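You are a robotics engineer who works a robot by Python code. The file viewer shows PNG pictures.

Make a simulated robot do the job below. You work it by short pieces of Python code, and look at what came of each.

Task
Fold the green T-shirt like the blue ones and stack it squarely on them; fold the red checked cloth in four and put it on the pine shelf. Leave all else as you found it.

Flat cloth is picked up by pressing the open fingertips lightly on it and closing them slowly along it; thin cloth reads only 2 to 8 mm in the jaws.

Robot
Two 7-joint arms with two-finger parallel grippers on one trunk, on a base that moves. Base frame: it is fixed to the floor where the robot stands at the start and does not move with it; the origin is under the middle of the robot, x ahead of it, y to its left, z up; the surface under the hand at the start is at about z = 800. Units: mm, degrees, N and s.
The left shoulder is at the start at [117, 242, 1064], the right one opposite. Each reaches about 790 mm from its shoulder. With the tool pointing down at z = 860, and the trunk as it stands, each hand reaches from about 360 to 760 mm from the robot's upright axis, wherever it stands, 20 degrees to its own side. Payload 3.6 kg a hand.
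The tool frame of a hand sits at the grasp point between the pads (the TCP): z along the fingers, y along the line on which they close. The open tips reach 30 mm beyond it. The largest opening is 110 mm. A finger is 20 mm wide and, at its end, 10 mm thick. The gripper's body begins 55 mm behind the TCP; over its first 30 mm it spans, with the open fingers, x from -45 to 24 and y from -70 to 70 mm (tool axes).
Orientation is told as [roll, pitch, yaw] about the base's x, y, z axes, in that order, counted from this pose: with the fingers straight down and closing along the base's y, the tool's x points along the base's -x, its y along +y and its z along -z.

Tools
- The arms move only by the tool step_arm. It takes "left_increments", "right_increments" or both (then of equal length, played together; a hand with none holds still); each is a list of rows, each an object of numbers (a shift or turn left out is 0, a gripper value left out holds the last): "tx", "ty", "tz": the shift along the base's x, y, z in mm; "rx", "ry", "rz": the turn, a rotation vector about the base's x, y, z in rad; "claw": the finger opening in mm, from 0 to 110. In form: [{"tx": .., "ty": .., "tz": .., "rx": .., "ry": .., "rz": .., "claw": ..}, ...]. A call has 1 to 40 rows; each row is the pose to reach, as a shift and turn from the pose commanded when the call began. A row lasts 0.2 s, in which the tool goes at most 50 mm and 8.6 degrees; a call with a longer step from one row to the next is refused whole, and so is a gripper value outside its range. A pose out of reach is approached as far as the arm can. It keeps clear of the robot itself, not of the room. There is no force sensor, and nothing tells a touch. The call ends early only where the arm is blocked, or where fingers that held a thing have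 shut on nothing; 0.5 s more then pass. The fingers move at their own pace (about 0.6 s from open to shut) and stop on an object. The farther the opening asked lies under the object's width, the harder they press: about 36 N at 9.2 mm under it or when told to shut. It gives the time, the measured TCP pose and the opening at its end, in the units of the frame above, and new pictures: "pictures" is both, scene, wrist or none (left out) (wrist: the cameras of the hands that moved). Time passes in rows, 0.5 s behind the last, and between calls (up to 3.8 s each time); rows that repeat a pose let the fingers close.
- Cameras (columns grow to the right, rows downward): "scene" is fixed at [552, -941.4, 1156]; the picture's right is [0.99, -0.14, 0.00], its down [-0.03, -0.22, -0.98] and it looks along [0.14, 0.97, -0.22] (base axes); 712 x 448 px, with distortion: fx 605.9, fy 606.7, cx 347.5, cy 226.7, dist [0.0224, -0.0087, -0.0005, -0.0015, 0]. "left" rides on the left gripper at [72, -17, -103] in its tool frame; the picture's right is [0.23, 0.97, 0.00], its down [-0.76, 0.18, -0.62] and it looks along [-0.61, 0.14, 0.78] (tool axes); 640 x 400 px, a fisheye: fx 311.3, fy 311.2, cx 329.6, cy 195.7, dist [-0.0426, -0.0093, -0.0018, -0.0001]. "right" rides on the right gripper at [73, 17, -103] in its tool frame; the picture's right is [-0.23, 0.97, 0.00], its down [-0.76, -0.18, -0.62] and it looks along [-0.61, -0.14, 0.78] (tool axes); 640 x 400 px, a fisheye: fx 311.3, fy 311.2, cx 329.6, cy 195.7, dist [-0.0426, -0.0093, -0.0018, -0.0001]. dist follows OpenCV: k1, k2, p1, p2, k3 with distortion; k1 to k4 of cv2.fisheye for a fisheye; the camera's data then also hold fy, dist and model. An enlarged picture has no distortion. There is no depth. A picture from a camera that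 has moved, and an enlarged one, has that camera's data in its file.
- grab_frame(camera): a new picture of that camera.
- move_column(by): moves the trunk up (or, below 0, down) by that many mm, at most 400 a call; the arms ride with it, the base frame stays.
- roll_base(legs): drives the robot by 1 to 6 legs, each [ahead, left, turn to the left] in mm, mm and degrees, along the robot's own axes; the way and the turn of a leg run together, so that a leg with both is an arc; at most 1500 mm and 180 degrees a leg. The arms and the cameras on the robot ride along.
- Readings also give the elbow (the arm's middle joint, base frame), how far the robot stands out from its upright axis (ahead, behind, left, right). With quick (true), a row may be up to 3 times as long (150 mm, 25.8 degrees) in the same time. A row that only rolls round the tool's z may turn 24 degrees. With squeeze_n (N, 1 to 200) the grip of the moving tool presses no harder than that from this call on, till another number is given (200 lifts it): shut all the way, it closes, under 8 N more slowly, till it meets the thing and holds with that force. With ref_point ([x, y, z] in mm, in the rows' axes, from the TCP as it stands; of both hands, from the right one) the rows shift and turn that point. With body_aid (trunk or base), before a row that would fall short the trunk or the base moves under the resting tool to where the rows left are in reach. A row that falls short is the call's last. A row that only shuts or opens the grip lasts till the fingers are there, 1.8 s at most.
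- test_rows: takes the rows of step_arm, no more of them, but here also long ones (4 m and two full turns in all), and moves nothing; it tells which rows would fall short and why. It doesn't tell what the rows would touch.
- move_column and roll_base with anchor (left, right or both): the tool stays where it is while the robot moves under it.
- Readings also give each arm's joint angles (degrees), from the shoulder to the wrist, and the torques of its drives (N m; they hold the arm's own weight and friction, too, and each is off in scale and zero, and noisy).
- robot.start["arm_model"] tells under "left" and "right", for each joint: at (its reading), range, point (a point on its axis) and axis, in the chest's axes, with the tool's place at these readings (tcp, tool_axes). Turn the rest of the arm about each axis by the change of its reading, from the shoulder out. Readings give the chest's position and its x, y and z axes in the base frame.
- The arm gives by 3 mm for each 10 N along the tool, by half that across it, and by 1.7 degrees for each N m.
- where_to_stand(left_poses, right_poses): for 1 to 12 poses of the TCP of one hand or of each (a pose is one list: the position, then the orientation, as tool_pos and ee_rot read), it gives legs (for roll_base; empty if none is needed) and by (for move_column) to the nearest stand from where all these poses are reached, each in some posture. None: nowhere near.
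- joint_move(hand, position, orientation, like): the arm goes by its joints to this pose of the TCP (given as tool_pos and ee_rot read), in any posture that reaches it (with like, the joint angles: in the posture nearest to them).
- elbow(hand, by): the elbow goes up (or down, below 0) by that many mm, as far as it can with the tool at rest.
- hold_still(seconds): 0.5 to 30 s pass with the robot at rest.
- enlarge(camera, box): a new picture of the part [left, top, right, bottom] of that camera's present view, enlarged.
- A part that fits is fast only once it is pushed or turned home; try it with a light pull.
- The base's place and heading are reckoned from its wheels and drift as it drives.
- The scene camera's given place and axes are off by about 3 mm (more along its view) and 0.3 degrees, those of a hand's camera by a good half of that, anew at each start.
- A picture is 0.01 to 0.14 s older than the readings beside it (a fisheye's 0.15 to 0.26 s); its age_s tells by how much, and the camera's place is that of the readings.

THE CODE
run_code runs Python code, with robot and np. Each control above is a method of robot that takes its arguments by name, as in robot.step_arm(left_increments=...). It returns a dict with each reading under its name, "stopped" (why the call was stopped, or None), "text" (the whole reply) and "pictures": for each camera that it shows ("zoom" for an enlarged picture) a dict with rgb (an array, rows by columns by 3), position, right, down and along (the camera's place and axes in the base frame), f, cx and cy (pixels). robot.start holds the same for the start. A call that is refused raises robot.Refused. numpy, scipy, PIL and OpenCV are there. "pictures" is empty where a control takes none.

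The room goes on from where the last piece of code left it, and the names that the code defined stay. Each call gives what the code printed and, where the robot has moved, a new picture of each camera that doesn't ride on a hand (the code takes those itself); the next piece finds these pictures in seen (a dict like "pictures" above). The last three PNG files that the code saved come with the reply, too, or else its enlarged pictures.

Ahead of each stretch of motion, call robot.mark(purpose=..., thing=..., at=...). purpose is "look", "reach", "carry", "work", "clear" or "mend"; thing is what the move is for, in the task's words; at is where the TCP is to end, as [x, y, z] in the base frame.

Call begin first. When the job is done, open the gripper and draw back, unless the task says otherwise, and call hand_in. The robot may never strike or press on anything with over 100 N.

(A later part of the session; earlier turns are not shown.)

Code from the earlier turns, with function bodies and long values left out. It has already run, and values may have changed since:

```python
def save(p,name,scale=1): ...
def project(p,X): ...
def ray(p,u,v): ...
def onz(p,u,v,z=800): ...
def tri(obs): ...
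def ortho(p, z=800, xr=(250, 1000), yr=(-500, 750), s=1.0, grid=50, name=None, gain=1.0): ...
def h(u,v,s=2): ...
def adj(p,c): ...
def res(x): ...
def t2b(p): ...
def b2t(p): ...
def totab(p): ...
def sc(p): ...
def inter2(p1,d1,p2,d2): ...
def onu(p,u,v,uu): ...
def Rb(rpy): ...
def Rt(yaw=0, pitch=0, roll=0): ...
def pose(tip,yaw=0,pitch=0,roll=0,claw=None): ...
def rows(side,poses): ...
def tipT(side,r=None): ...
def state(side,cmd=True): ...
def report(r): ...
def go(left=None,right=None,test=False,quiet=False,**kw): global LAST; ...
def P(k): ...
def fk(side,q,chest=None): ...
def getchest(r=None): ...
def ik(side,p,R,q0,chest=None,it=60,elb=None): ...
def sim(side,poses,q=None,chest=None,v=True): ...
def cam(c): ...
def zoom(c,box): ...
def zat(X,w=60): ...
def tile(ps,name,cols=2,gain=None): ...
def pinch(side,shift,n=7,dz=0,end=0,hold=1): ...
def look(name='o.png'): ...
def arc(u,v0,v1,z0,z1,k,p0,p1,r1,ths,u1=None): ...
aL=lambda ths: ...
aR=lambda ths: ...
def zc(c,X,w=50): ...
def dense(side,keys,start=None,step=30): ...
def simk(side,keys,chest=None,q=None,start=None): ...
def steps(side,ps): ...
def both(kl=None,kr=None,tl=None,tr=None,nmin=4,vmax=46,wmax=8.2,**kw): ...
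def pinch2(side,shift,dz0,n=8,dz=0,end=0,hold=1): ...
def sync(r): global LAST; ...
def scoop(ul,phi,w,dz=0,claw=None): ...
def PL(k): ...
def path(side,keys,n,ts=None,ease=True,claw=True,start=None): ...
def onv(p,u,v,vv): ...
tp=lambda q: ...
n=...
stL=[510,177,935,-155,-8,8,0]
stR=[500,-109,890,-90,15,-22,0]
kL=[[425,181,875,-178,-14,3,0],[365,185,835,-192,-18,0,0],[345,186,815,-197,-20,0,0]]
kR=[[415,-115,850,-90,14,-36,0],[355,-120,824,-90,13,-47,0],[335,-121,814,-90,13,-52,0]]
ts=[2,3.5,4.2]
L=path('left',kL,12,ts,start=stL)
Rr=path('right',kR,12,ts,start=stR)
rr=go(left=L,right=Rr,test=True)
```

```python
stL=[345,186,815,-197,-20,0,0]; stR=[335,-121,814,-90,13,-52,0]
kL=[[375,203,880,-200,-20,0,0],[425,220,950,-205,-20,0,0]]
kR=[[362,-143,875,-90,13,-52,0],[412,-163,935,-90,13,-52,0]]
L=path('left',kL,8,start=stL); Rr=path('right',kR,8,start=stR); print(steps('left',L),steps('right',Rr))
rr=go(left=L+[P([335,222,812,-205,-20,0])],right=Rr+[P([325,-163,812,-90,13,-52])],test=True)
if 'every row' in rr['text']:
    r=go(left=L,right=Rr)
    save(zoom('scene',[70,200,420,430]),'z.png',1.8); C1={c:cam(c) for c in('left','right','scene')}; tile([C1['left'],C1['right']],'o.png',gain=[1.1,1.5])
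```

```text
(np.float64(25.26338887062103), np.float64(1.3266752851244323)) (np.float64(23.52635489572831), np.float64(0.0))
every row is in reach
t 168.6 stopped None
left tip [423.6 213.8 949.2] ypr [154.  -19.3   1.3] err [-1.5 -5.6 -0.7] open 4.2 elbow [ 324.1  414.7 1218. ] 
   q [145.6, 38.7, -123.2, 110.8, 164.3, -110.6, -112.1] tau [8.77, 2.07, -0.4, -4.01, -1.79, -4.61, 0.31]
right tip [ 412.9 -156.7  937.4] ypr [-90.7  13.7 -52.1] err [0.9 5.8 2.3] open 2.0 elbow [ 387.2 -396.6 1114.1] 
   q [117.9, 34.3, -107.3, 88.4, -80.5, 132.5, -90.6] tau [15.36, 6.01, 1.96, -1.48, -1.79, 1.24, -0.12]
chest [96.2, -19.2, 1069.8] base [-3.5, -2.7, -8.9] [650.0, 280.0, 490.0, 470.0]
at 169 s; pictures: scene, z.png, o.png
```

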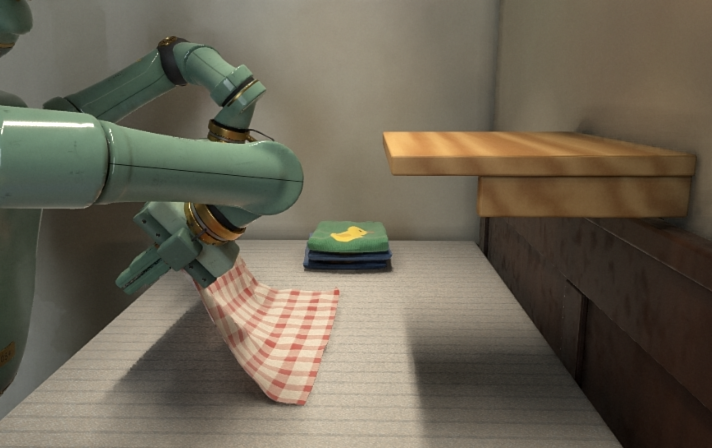

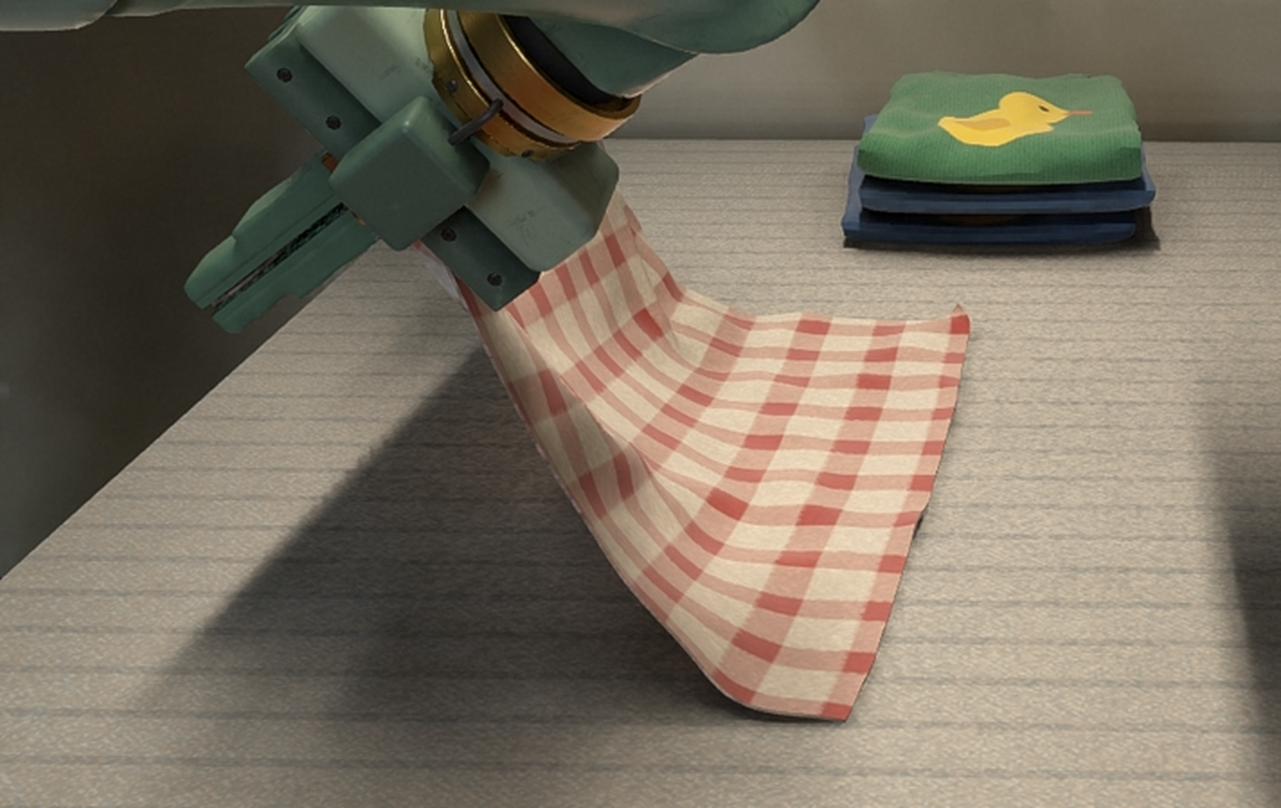

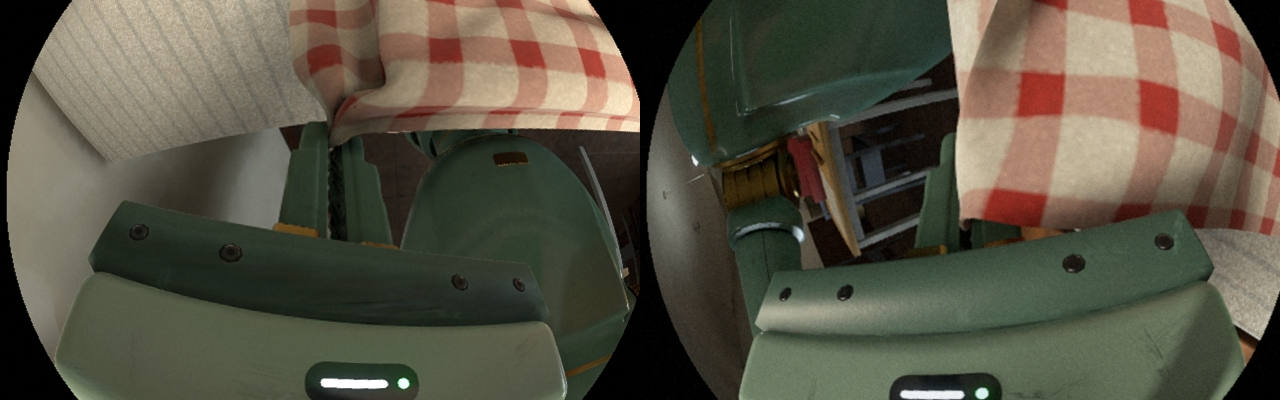

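```python
stL=[425,220,950,-205,-20,0,0]; stR=[412,-163,935,-90,13,-52,0]
kL=[[408,211,925,-205,-20,0,0],[368,210,860,-205,-20,0,0],[348,210,808,-205,-20,0,0]]
kR=[[395,-154,912,-90,13,-52,0],[352,-154,855,-90,13,-52,0],[332,-154,813,-90,13,-52,0]]
L=path('left',kL,10,[1,2.6,4],start=stL); Rr=path('right',kR,10,[1,2.6,4],start=stR)
rr=go(left=L,right=Rr,test=True)
r=go(left=L,right=Rr)
C1={c:cam(c) for c in('left','right','scene')}; tile([C1['left'],C1['right']],'o.png',gain=[1.1,1.5])
ortho(C1['scene'],z=802,xr=(280,760),yr=(-240,280),s=1.6,name='o2.png');
```

```text
every row is in reach
t 171.2 stopped None
left tip [347.9 208.1 809.7] ypr [154.6 -19.9   0.5] err [-0.1 -1.8  1.7] open 3.8 elbow [ 351.   429.4 1145. ] 
   q [128.7, 41.8, -126.2, 129.6, 134.4, -89.6, -103.0] tau [7.92, 0.1, 2.71, -1.03, -0.17, -1.66, 0.11]
right tip [ 332.6 -151.7  814.5] ypr [-90.4  13.2 -52. ] err [0.6 2.1 1.5] open 2.0 elbow [ 373.6 -424.2 1038. ] 
   q [101.8, 40.3, -106.6, 105.6, -81.5, 107.9, -72.4] tau [13.01, 1.58, 3.8, 0.23, -0.17, 1.1, -0.03]
chest [96.6, -19.6, 1068.9] base [-3.5, -2.7, -8.9] [570.0, 280.0, 510.0, 490.0]
at 171 s; pictures: scene, o.png, o2.png
```

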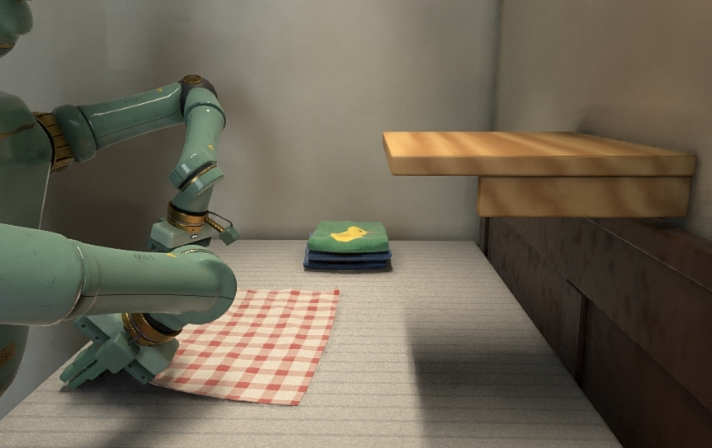

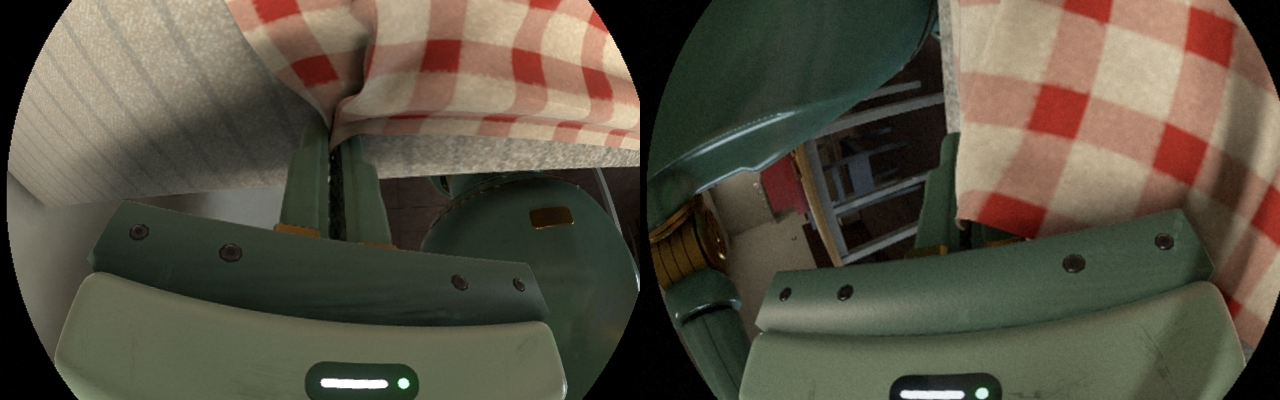

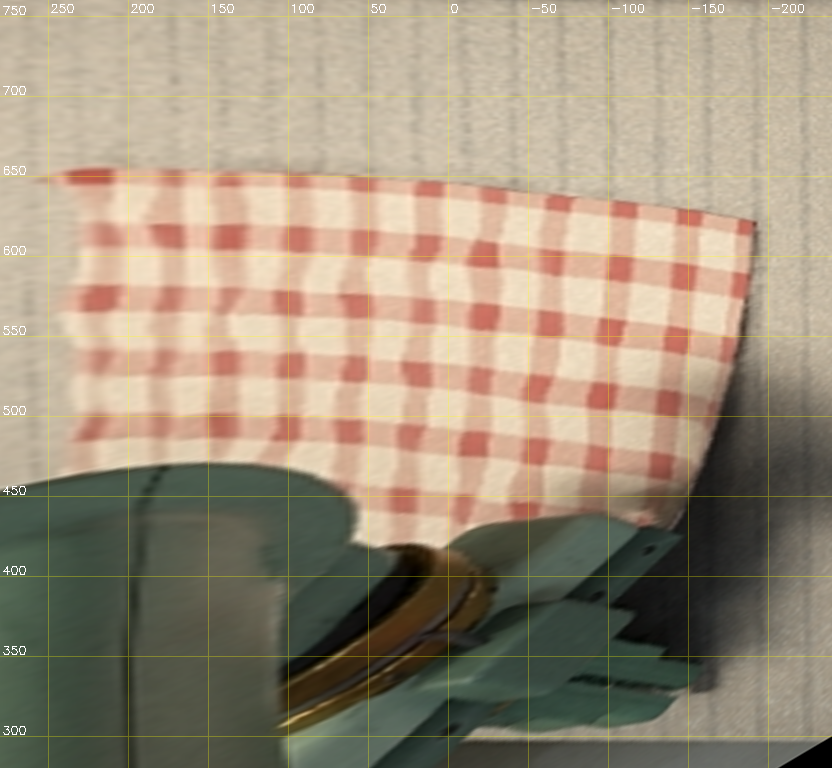

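```python
L=[P(k) for k in [[348,208,809,-205,-20,0,0],[348,208,809,-205,-20,0,14],[347,209,810,-205,-20,0,28],[346,211,818,-205,-20,0,32],[346,212,835,-203,-19,0,32],[348,210,858,-198,-17,0,32]]]
Rr=[P(k) for k in [[332,-152,814,-90,13,-52,0],[332,-152,817,-90,13,-52,12],[332,-158,819,-90,13,-52,18],[332,-175,820,-90,13,-52,18],[333,-195,825,-90,13,-51,18],[338,-212,842,-88,12,-47,20]]]
kL=[[365,160,900,-150,-8,0,32],[385,60,915,-80,0,0,30]]; kR=[[420,-225,895,-60,5,-20,26],[540,-205,905,-20,-6,-3,28]]
for n in range(12,34):
    L2=path('left',kL,n,start=[348,210,858,-198,-17,0,32]); R2_=path('right',kR,n,start=[338,-212,842,-88,12,-47,20])
    if max(steps('left',L+L2)[1],steps('right',Rr+R2_)[1])<8.2: break
L+=L2;Rr+=R2_
rr=go(left=L,right=Rr,test=True)
if 'every row' in rr['text']:
    robot.mark(purpose='clear',thing='red checked cloth',at=list(map(float,Rr[-1][0])))
    r=go(left=L,right=Rr)
    C2={c:cam(c) for c in('left','right','scene')}
    save(zoom('scene',[60,250,380,430]),'z.png',1.8)
    tile([ortho(C2[c],z=801,xr=(280,700),yr=(-240,280),s=1.3,gain=g) for c,g in(('scene',1),('left',1.1),('right',1.5))],'o2.png',cols=2)
```

```text
every row is in reach
t 177.1 stopped None
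left tip [384.7  60.2 914.6] ypr [-79.9   0.   -0.1] err [-0.3  0.2 -0.4] open 29.5 elbow [ 345.2  317.  1263. ] 
   q [149.2, 19.1, -118.2, 124.9, 140.8, -71.3, 26.7] tau [7.04, 1.62, 4.09, -3.19, -0.04, 0.16, 0.04]
right tip [ 540.3 -204.5  904.9] ypr [-19.8  -6.3  -3.1] err [ 0.2  0.6 -0.1] open 26.5 elbow [ 357.9 -422.6 1158.1] 
   q [129.0, 39.7, -109.5, 104.9, -111.8, 100.9, -129.2] tau [14.71, -1.04, 5.88, -1.94, -0.17, -0.16, -0.02]
chest [96.0, -19.2, 1069.9] base [-3.5, -2.7, -8.9] [580.0, 280.0, 390.0, 490.0]
at 177 s; pictures: scene, z.png, o2.png
```

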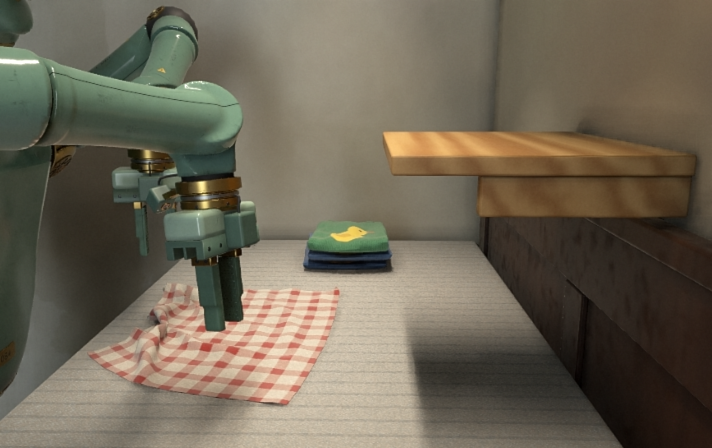

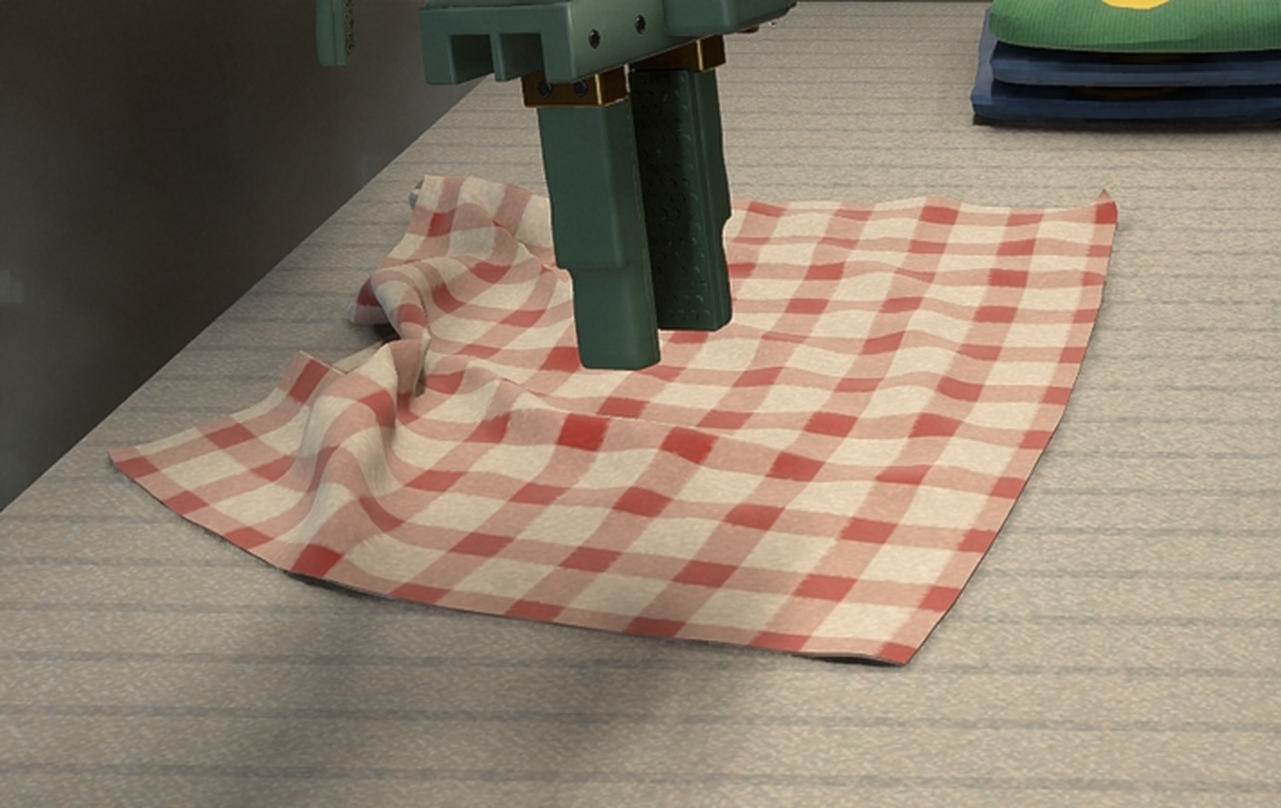

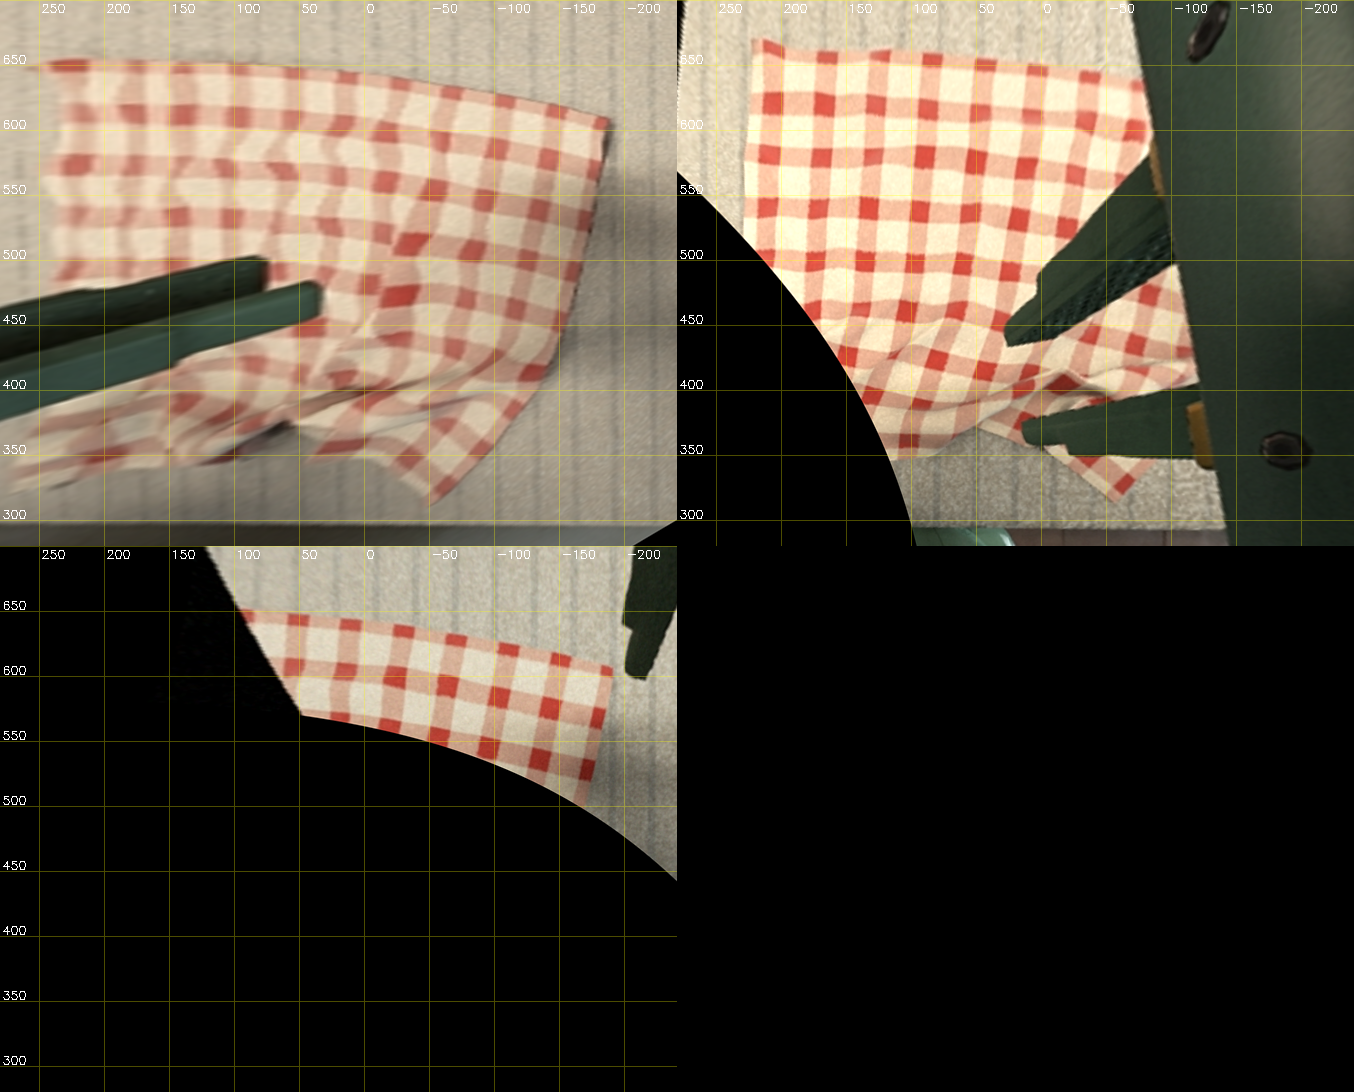

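```python
kL=[[365,-10,880,-58,4,0,28],[345,-62,828,-40,8,0,28]]; kR=[[570,-190,870,-14,-3,0,28],[587,-176,826,-11,0,0,28]]
L,Rr=both(kL,kR,nmin=8)
fl=[[345,-62,802,-40,8,0],[350,-120,880,-10,8,0],[372,-130,1070,-3,8,0],[372,-40,960,-3,5,-20],[372,50,808,-3,0,-40]]
fr=[[587,-176,801,-11,0,0],[600,-160,880,-5,-5,0],[624,-140,1070,-3,-15,0],[624,-50,960,-3,-18,-15],[624,40,808,-3,-18,-30]]
rr=go(left=L+[P(k) for k in fl],right=Rr+[P(k) for k in fr],test=True); print(len(L))
if 'every row' in rr['text']:
    robot.mark(purpose='reach',thing='red checked cloth',at=list(map(float,Rr[-1][0])))
    r=go(left=L,right=Rr)
    C3={c:cam(c) for c in('left','right')}
    tile([ortho(C3['left'],z=801,xr=(280,440),yr=(-150,40),s=3.5,grid=20,gain=1.3),ortho(C3['right'],z=801,xr=(510,670),yr=(-250,-60),s=3.5,grid=20,gain=1.5)],'o2.png')
```

```text
left hand would fall short: row 11 (row 11: joint 5 at its end (1 is at the shoulder); short by 30.0 mm and 1.0 degrees; another posture of the arm reaches the last pose; with body_aid the robot looks for a place from which the rows are in reach)
right hand would fall short: row 13 (row 13: joint 2 at its end (1 is at the shoulder); short by 29.0 mm and 2.0 degrees; the last pose is in reach with the trunk moved by -150.0 mm; with body_aid the robot looks for a place from which the rows are in reach)
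8
at 177 s; pictures: scene
```

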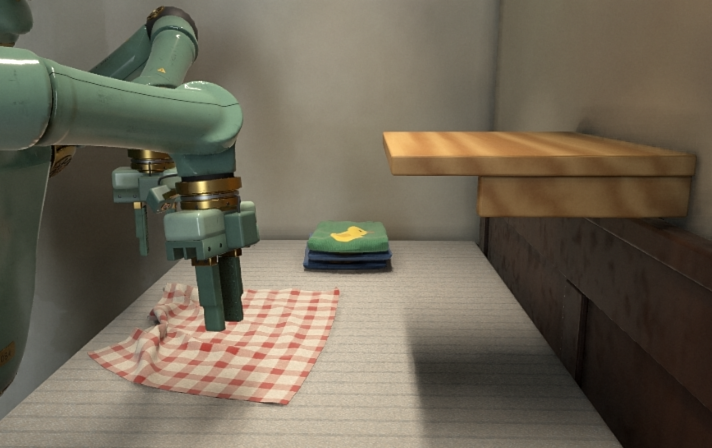

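```python
print(state('left'),state('right'))
fl=[[345,-62,802,-40,8,0],[350,-120,880,-10,8,-8],[372,-135,1070,-3,4,-25],[372,-40,960,-3,2,-32],[372,50,808,-3,0,-42]]
fr=[[587,-176,801,-11,0,0],[600,-160,880,-5,-5,0],[624,-140,1070,-3,-15,0],[624,-50,960,-3,-20,-10],[624,45,808,-3,-24,-20]]
rr=go(left=L+[P(k) for k in fl],right=Rr+[P(k) for k in fr],test=True); print(len(L))
if 'every row' in rr['text']:
    robot.mark(purpose='reach',thing='red checked cloth',at=list(map(float,Rr[-1][0])))
    r=go(left=L,right=Rr)
    C3={c:cam(c) for c in('left','right')}
    tile([ortho(C3['left'],z=801,xr=(280,440),yr=(-150,40),s=3.5,grid=20,gain=1.3),ortho(C3['right'],z=801,xr=(510,670),yr=(-250,-60),s=3.5,grid=20,gain=1.5)],'o2.png')
```

```text
[385.  60. 915. -80.   0.   0.  30.] [ 540. -205.  905.  -20.   -6.   -3.   28.]
every row is in reach
8
t 179.2 stopped None
left tip [344.5 -61.9 827.8] ypr [-40.    8.1   0.1] err [-0.5  0.  -0.2] open 29.5 elbow [ 385.1  160.6 1202.9] 
   q [135.8, -9.8, -116.5, 106.2, 142.0, -69.1, 75.1] tau [7.52, 3.76, 4.52, -2.86, 0.13, 0.18, 0.05]
right tip [ 586.7 -175.4  826. ] ypr [-11.   -0.2  -0.1] err [-0.4  0.7  0. ] open 26.5 elbow [ 395.5 -385.4 1106.1] 
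   q [116.6, 31.7, -109.2, 87.8, -107.7, 92.0, -142.6] tau [16.52, 0.35, 6.16, -1.18, -0.1, -0.13, 0.03]
chest [96.8, -19.3, 1068.5] base [-3.5, -2.7, -8.9] [640.0, 280.0, 300.0, 460.0]
at 179 s; pictures: scene, o2.png
```

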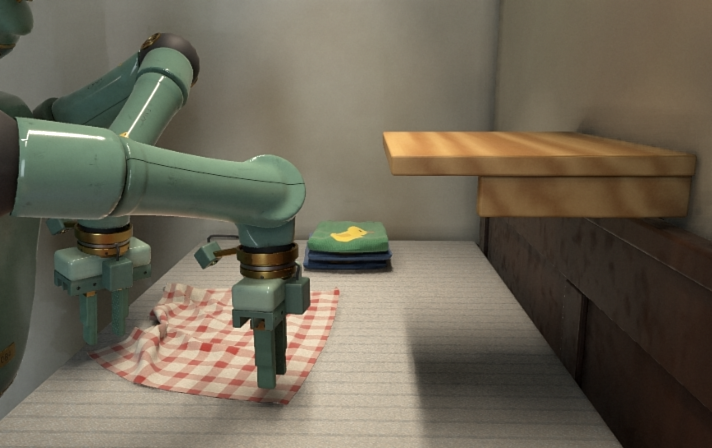

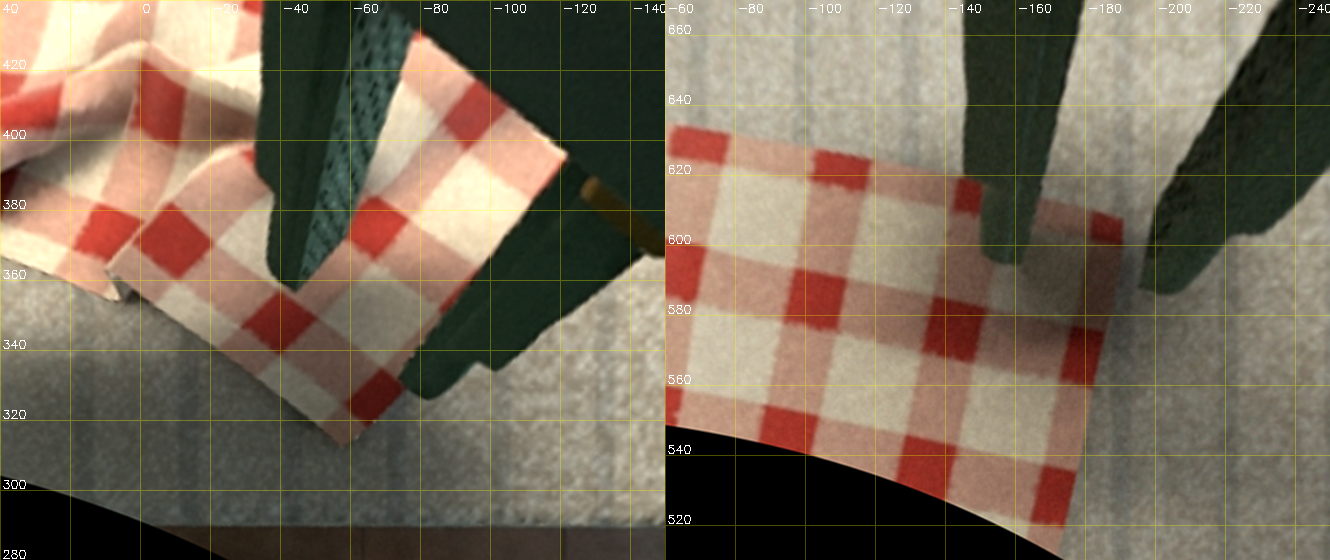

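```python
L=path('left',[[342.5,-65.5,812,-38,7,0,28],[342.5,-65.5,800,-38,7,0,28]],4)
Rr=path('right',[[587.5,-176,812,-11,0,0,26],[587.5,-176,800.5,-11,0,0,26]],4)
robot.mark(purpose='reach',thing='red checked cloth',at=list(map(float,Rr[-1][0])))
r=go(left=L,right=Rr)
eL=tipT('left')[2]-state('left')[2]; eR=tipT('right')[2]-state('right')[2]; print(eL,eR)
r=go(left=pinch2('left',[5,6,0],min(0,max(-2.5,eL-2.0)),n=6),right=pinch2('right',[1.5,8,0],min(0,max(-2.5,eR-2.0)),n=6))
a=look()
```

```text
t 180.8 stopped None
left tip [342.4 -65.3 802.6] ypr [-38.    6.8   0.1] err [-0.2  0.2  2.6] open 26.5 elbow [ 391.1  154.2 1187. ] 
   q [132.6, -11.1, -118.2, 106.5, 136.0, -65.7, 79.1] tau [6.75, 3.18, 3.31, -2.21, -0.08, 0.39, 0.05]
right tip [ 587.7 -175.4  803.2] ypr [-11.2  -0.2   0. ] err [0.1 0.6 2.7] open 25.8 elbow [ 397.9 -382.6 1093. ] 
   q [113.8, 31.3, -109.5, 86.8, -108.6, 89.4, -141.6] tau [13.72, -0.37, 4.7, -0.8, 0.03, -0.18, -0.02]
chest [95.7, -19.0, 1068.8] base [-3.5, -2.7, -8.9] [640.0, 280.0, 300.0, 460.0]
2.6110801279810403 2.7001827702663377
t 182.6 stopped None
left tip [345.9 -60.6 802.6] ypr [-38.    6.9  -0.2] err [-1.6 -1.   2.6] open 2.0 elbow [ 394.3  160.8 1185.9] 
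   q [132.3, -9.9, -118.5, 106.9, 135.8, -65.7, 78.4] tau [7.27, 3.82, 1.93, -1.28, -0.11, -0.39, 0.09]
right tip [ 588.8 -168.9  803.5] ypr [-10.9  -0.2  -0.1] err [-0.3 -0.8  3. ] open 8.8 elbow [ 400.2 -377.3 1092.8] 
   q [113.8, 30.1, -109.4, 86.1, -108.5, 89.6, -141.5] tau [14.45, -1.68, 4.97, -0.63, 0.16, -0.5, -0.03]
chest [95.5, -19.5, 1068.8] base [-3.5, -2.7, -8.9] [640.0, 280.0, 300.0, 450.0]
at 183 s; pictures: scene, o.png
```

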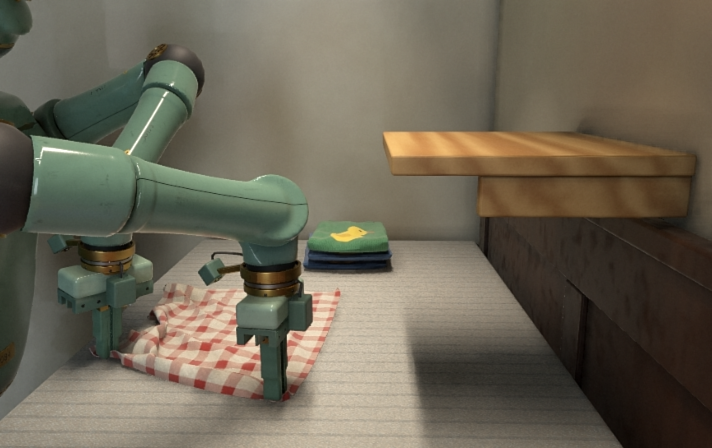

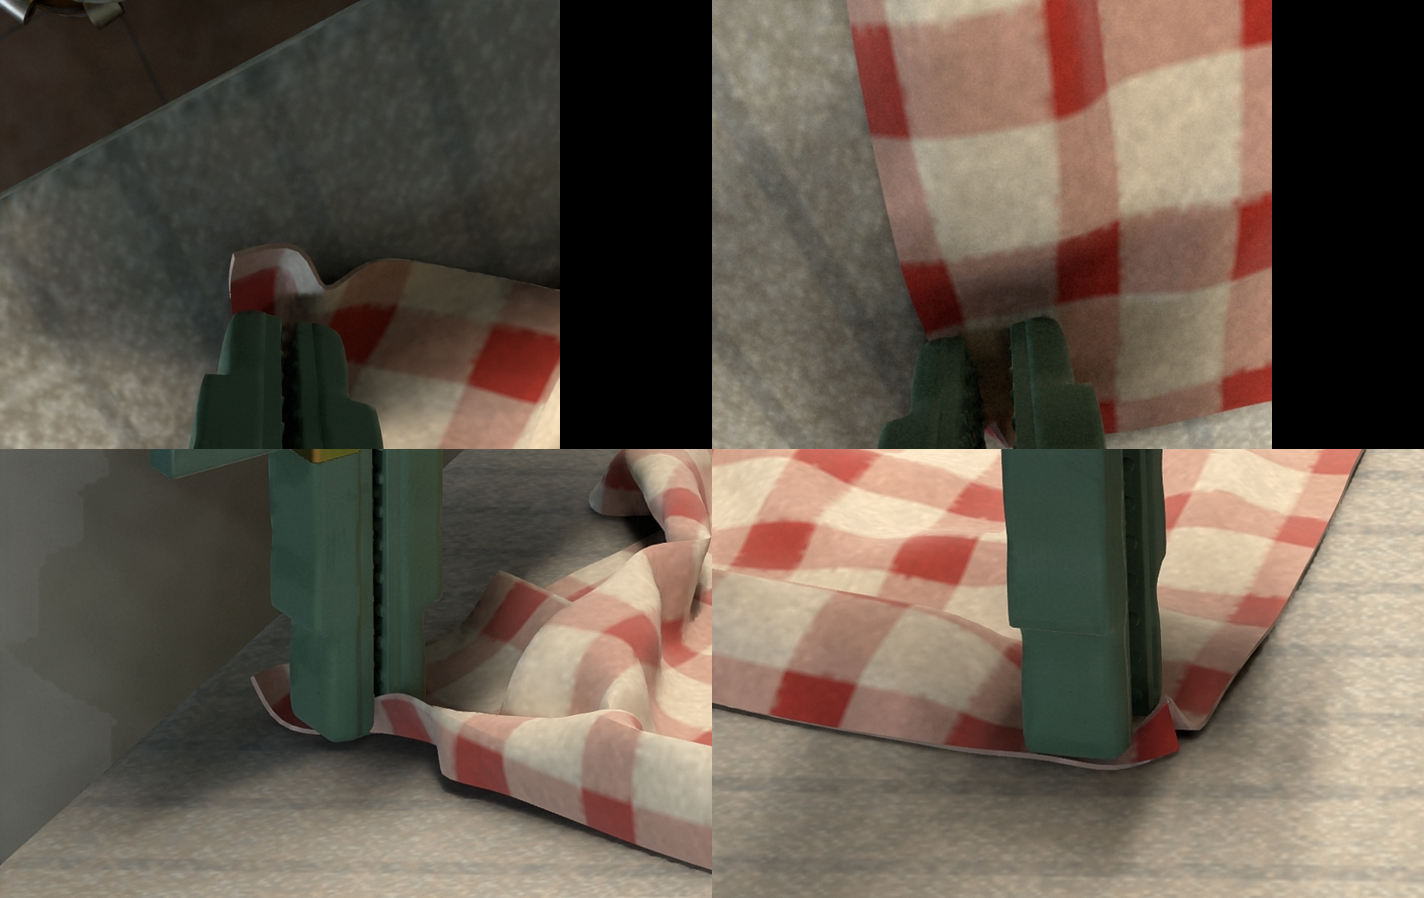

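```python
robot.mark(purpose='mend',thing='red checked cloth',at=list(map(float,P([589,-163,801,-11,0,0])[0])))
Rr=[P(k) for k in [[589,-168,808,-11,0,0,9],[589,-165,812,-11,0,0,22],[589,-162,811,-11,0,0,34],[589,-162,806,-11,0,0,34],[589,-162,801,-11,0,0,34],[589,-162,801,-11,0,0,34]]]
Rr+=[P([589,-162,801,-11,0,0,c]) for c in (30,26,22,17,12,6,0,0)]
r=go(right=Rr)
a=look()
```

```text
t 192.4 stopped None
left tip [346.2 -60.2 802.6] ypr [-38.    6.9  -0.2] err [-1.3 -0.6  2.6] open 2.0 elbow [ 394.3  160.8 1185.9] 
   q [132.4, -9.8, -118.5, 107.0, 135.8, -65.6, 78.4] tau [6.59, 3.02, 1.83, -1.7, -0.06, -0.45, 0.09]
right tip [ 589.1 -161.4  803.2] ypr [-10.8  -0.4   0.2] err [-0.2  0.5  2.2] open 2.5 elbow [ 402.4 -373.  1092. ] 
   q [113.6, 29.4, -109.1, 86.1, -108.6, 89.3, -140.7] tau [13.78, -0.48, 4.58, -1.01, 0.19, -0.03, -0.04]
chest [95.9, -19.4, 1068.7] base [-3.5, -2.7, -8.9] [640.0, 280.0, 300.0, 450.0]
at 192 s; pictures: scene, o.png
```

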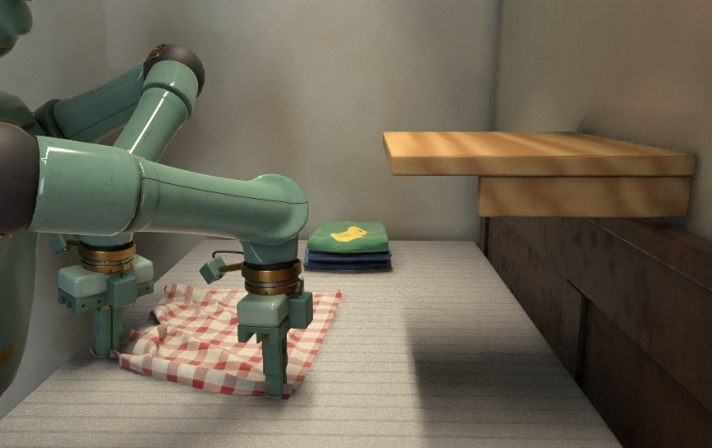

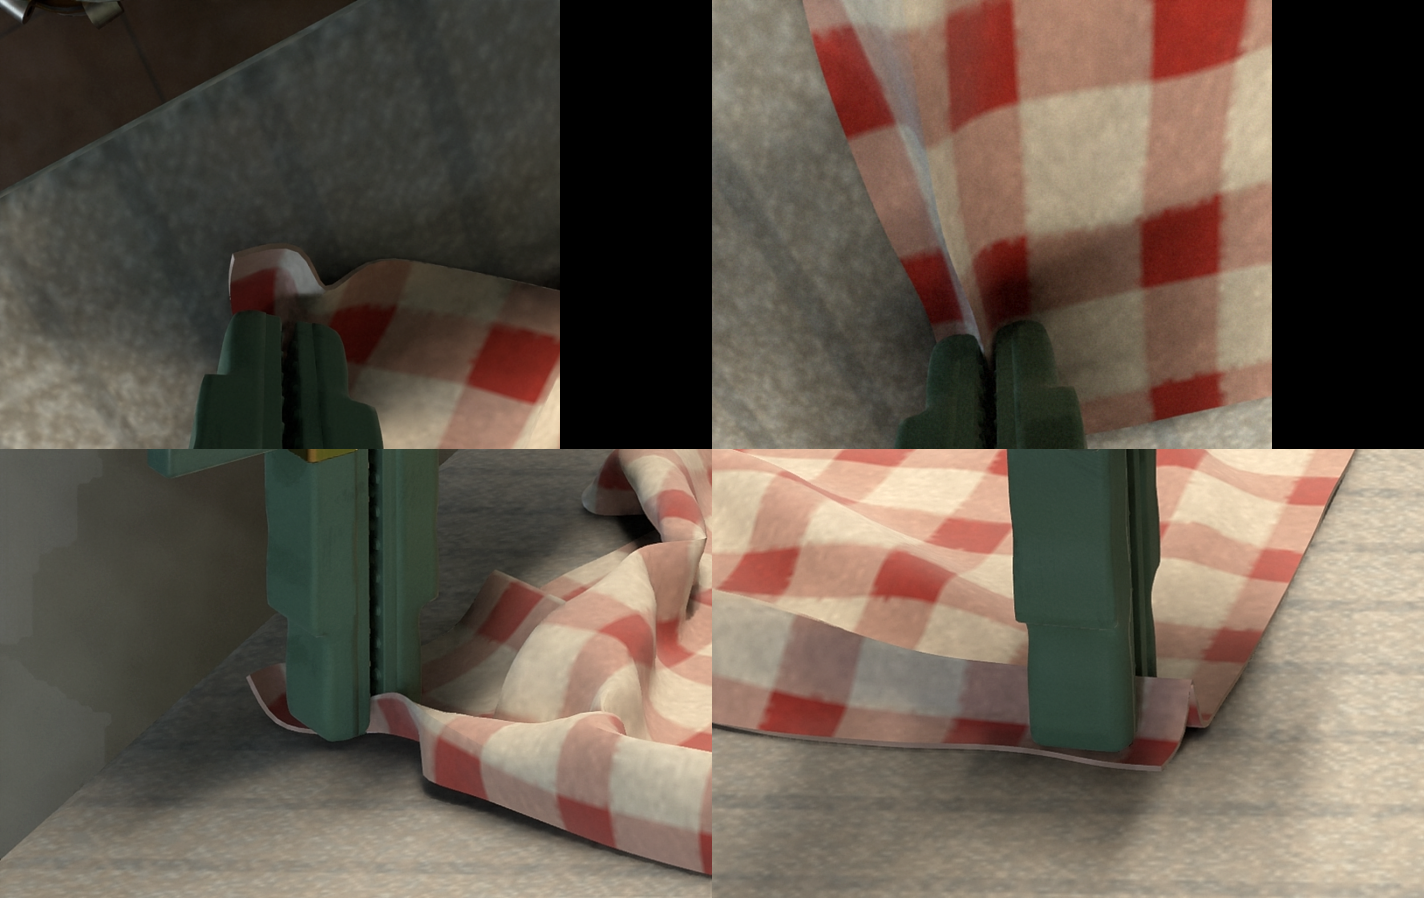

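```python
kL=[[350,-95,835,-20,7,-3,0],[356,-135,900,-6,7,-10,0],[364,-140,1000,-2,5,-20,0],[366,-135,1075,-2,4,-25,0]]
kR=[[605,-158,828,-8,-2,0,0],[634,-140,888,-4,-7,0,0],[645,-140,987,-2,-13,0,0],[647,-137,1061,-2,-17,0,0]]
ts=[1,2.3,3.6,4.6]
L=path('left',kL,18,ts); Rr=path('right',kR,18,ts); print(steps('left',L),steps('right',Rr),[round(float(np.linalg.norm(tp(a_)-tp(b_)))) for a_,b_ in zip(L,Rr)])
rr=go(left=L+[P([362,-40,960,-2,2,-32]),P([362,50,808,-2,0,-42])],right=Rr+[P([643,-50,950,-2,-20,-10]),P([643,35,808,-2,-26,-20])],test=True)
if 'every row' in rr['text']:
    robot.mark(purpose='work',thing='red checked cloth',at=list(map(float,P([643,35,808,-2,-26,-20])[0])))
    r=go(left=L,right=Rr)
    C4={c:cam(c) for c in('left','right','scene')}; tile([C4['left'],C4['right']],'o.png',gain=[1.1,1.5])
    tile([ortho(C4[c],z=801,xr=(280,720),yr=(-120,200),s=1.6,gain=g) for c,g in(('left',1.1),('right',1.5))],'o2.png',cols=2)
```

```text
(np.float64(25.119896650150427), np.float64(4.344881099684979)) (np.float64(25.30468994599544), np.float64(1.6921433489270645)) [262, 261, 261, 262, 263, 266, 270, 275, 278, 280, 281, 281, 281, 281, 281, 281, 281, 281]
every row is in reach
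t 196.5 stopped None
left tip [ 366.9 -134.1 1075.2] ypr [ -2.    3.9 -25.1] err [0.8 1.  0.2] open 2.0 elbow [ 368.   246.6 1250. ] 
   q [142.0, 6.7, -87.7, 97.5, 152.6, -78.4, 112.0] tau [8.39, 2.55, 6.92, -3.2, 0.6, 0.8, 0.11]
right tip [ 645.8 -136.  1061.6] ypr [ -1.8 -16.9  -0.2] err [-1.1  1.1  0.6] open 2.5 elbow [ 373.1 -329.  1223.9] 
   q [139.3, 20.9, -106.2, 71.8, -105.2, 104.1, -162.7] tau [16.41, 0.87, 4.42, -3.95, -0.86, -0.97, -0.06]
chest [96.7, -19.3, 1069.2] base [-3.6, -2.6, -8.9] [660.0, 280.0, 310.0, 400.0]
at 197 s; pictures: scene, o.png, o2.png
```

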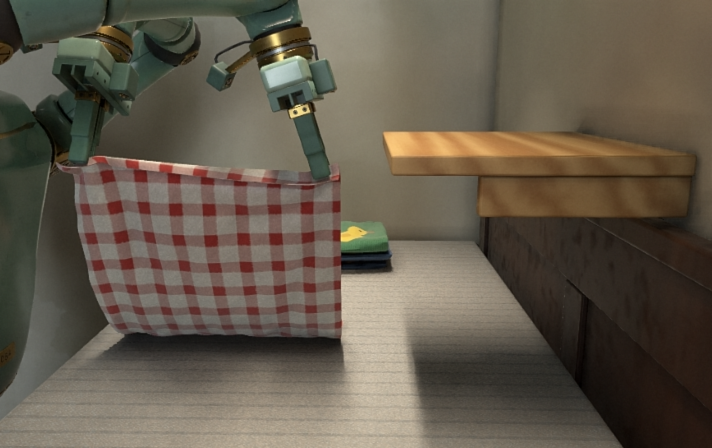

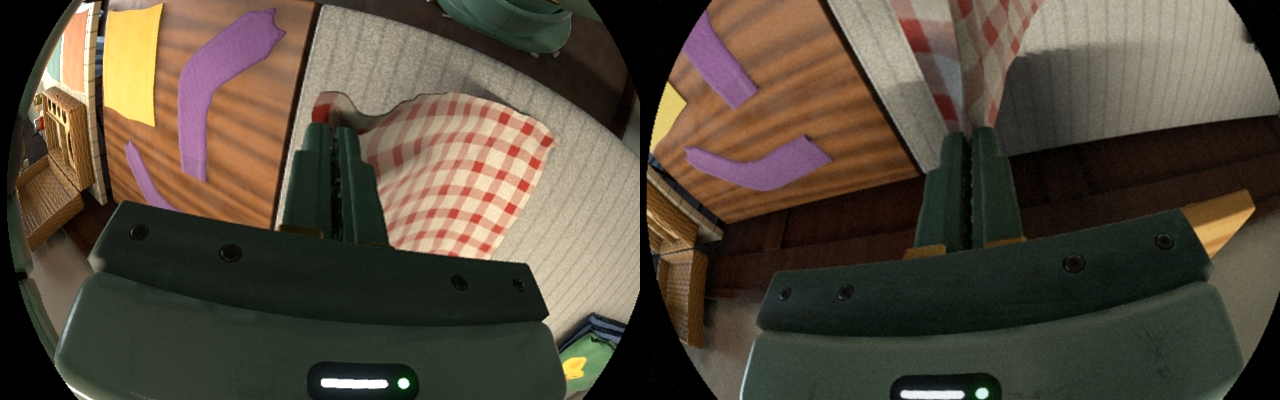

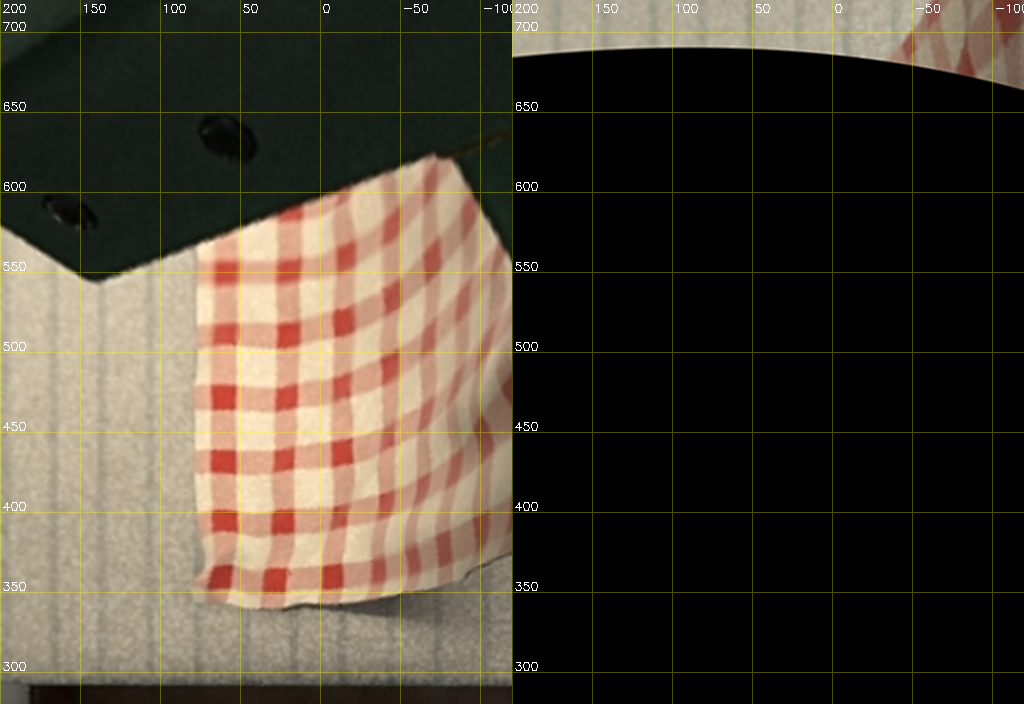

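```python
kL=[[367,-150,995,-1,4,-24,0],[368,-115,965,0,3,-27,0],[369,-45,925,0,2,-33,0],[369,18,865,0,1,-39,0],[369,55,812,0,0,-42,0]]
kR=[[647,-150,980,-1,-17,0,0],[648,-117,952,0,-19,-4,0],[649,-52,915,0,-22,-10,0],[649,8,860,0,-26,-15,0],[649,42,813,0,-28,-18,0]]
ts=[1.6,2.6,4.0,5.5,6.8]
L=path('left',kL,18,ts); Rr=path('right',kR,18,ts); print(steps('left',L),steps('right',Rr))
rr=go(left=L,right=Rr,test=True)
if 'every row' in rr['text']:
    r=go(left=L,right=Rr)
    C5={c:cam(c) for c in('left','right','scene')}; tile([C5['left'],C5['right']],'o.png',gain=[1.1,1.5])
    tile([ortho(C5['left'],z=802,xr=(310,470),yr=(-160,110),s=2.6,gain=1.1,grid=20),ortho(C5['right'],z=802,xr=(560,720),yr=(-160,110),s=2.6,gain=1.5,grid=20)],'o2.png',cols=2)
    save(zoom('scene',[70,260,380,410]),'z.png',1.8)
```

```text
(np.float64(29.92771534556056), np.float64(2.1938330202385843)) (np.float64(27.801021136488956), np.float64(2.50650288131686))
every row is in reach
t 201.3 stopped None
left tip [370.3  55.6 812.8] ypr [  0.3  -0.2 -41.8] err [1.1 0.5 0.9] open 2.0 elbow [ 319.1  476.7 1054.1] 
   q [105.9, 54.4, -111.2, 138.2, 88.9, -39.9, 93.3] tau [6.36, -0.54, 4.37, 2.76, 0.33, 0.82, 0.07]
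right tip [647.6  43.5 813.8] ypr [  0.  -27.9 -17.9] err [-1.4  1.4  0.8] open 2.5 elbow [ 405.6 -125.2 1087.1] 
   q [113.2, -17.8, -119.9, 52.9, -124.4, 92.7, -129.4] tau [16.51, 2.45, 2.88, -3.9, -1.08, -0.72, 0.02]
chest [96.5, -19.2, 1069.4] base [-3.5, -2.7, -8.9] [660.0, 280.0, 550.0, 310.0]
at 201 s; pictures: scene, o.png, o2.png, z.png
```

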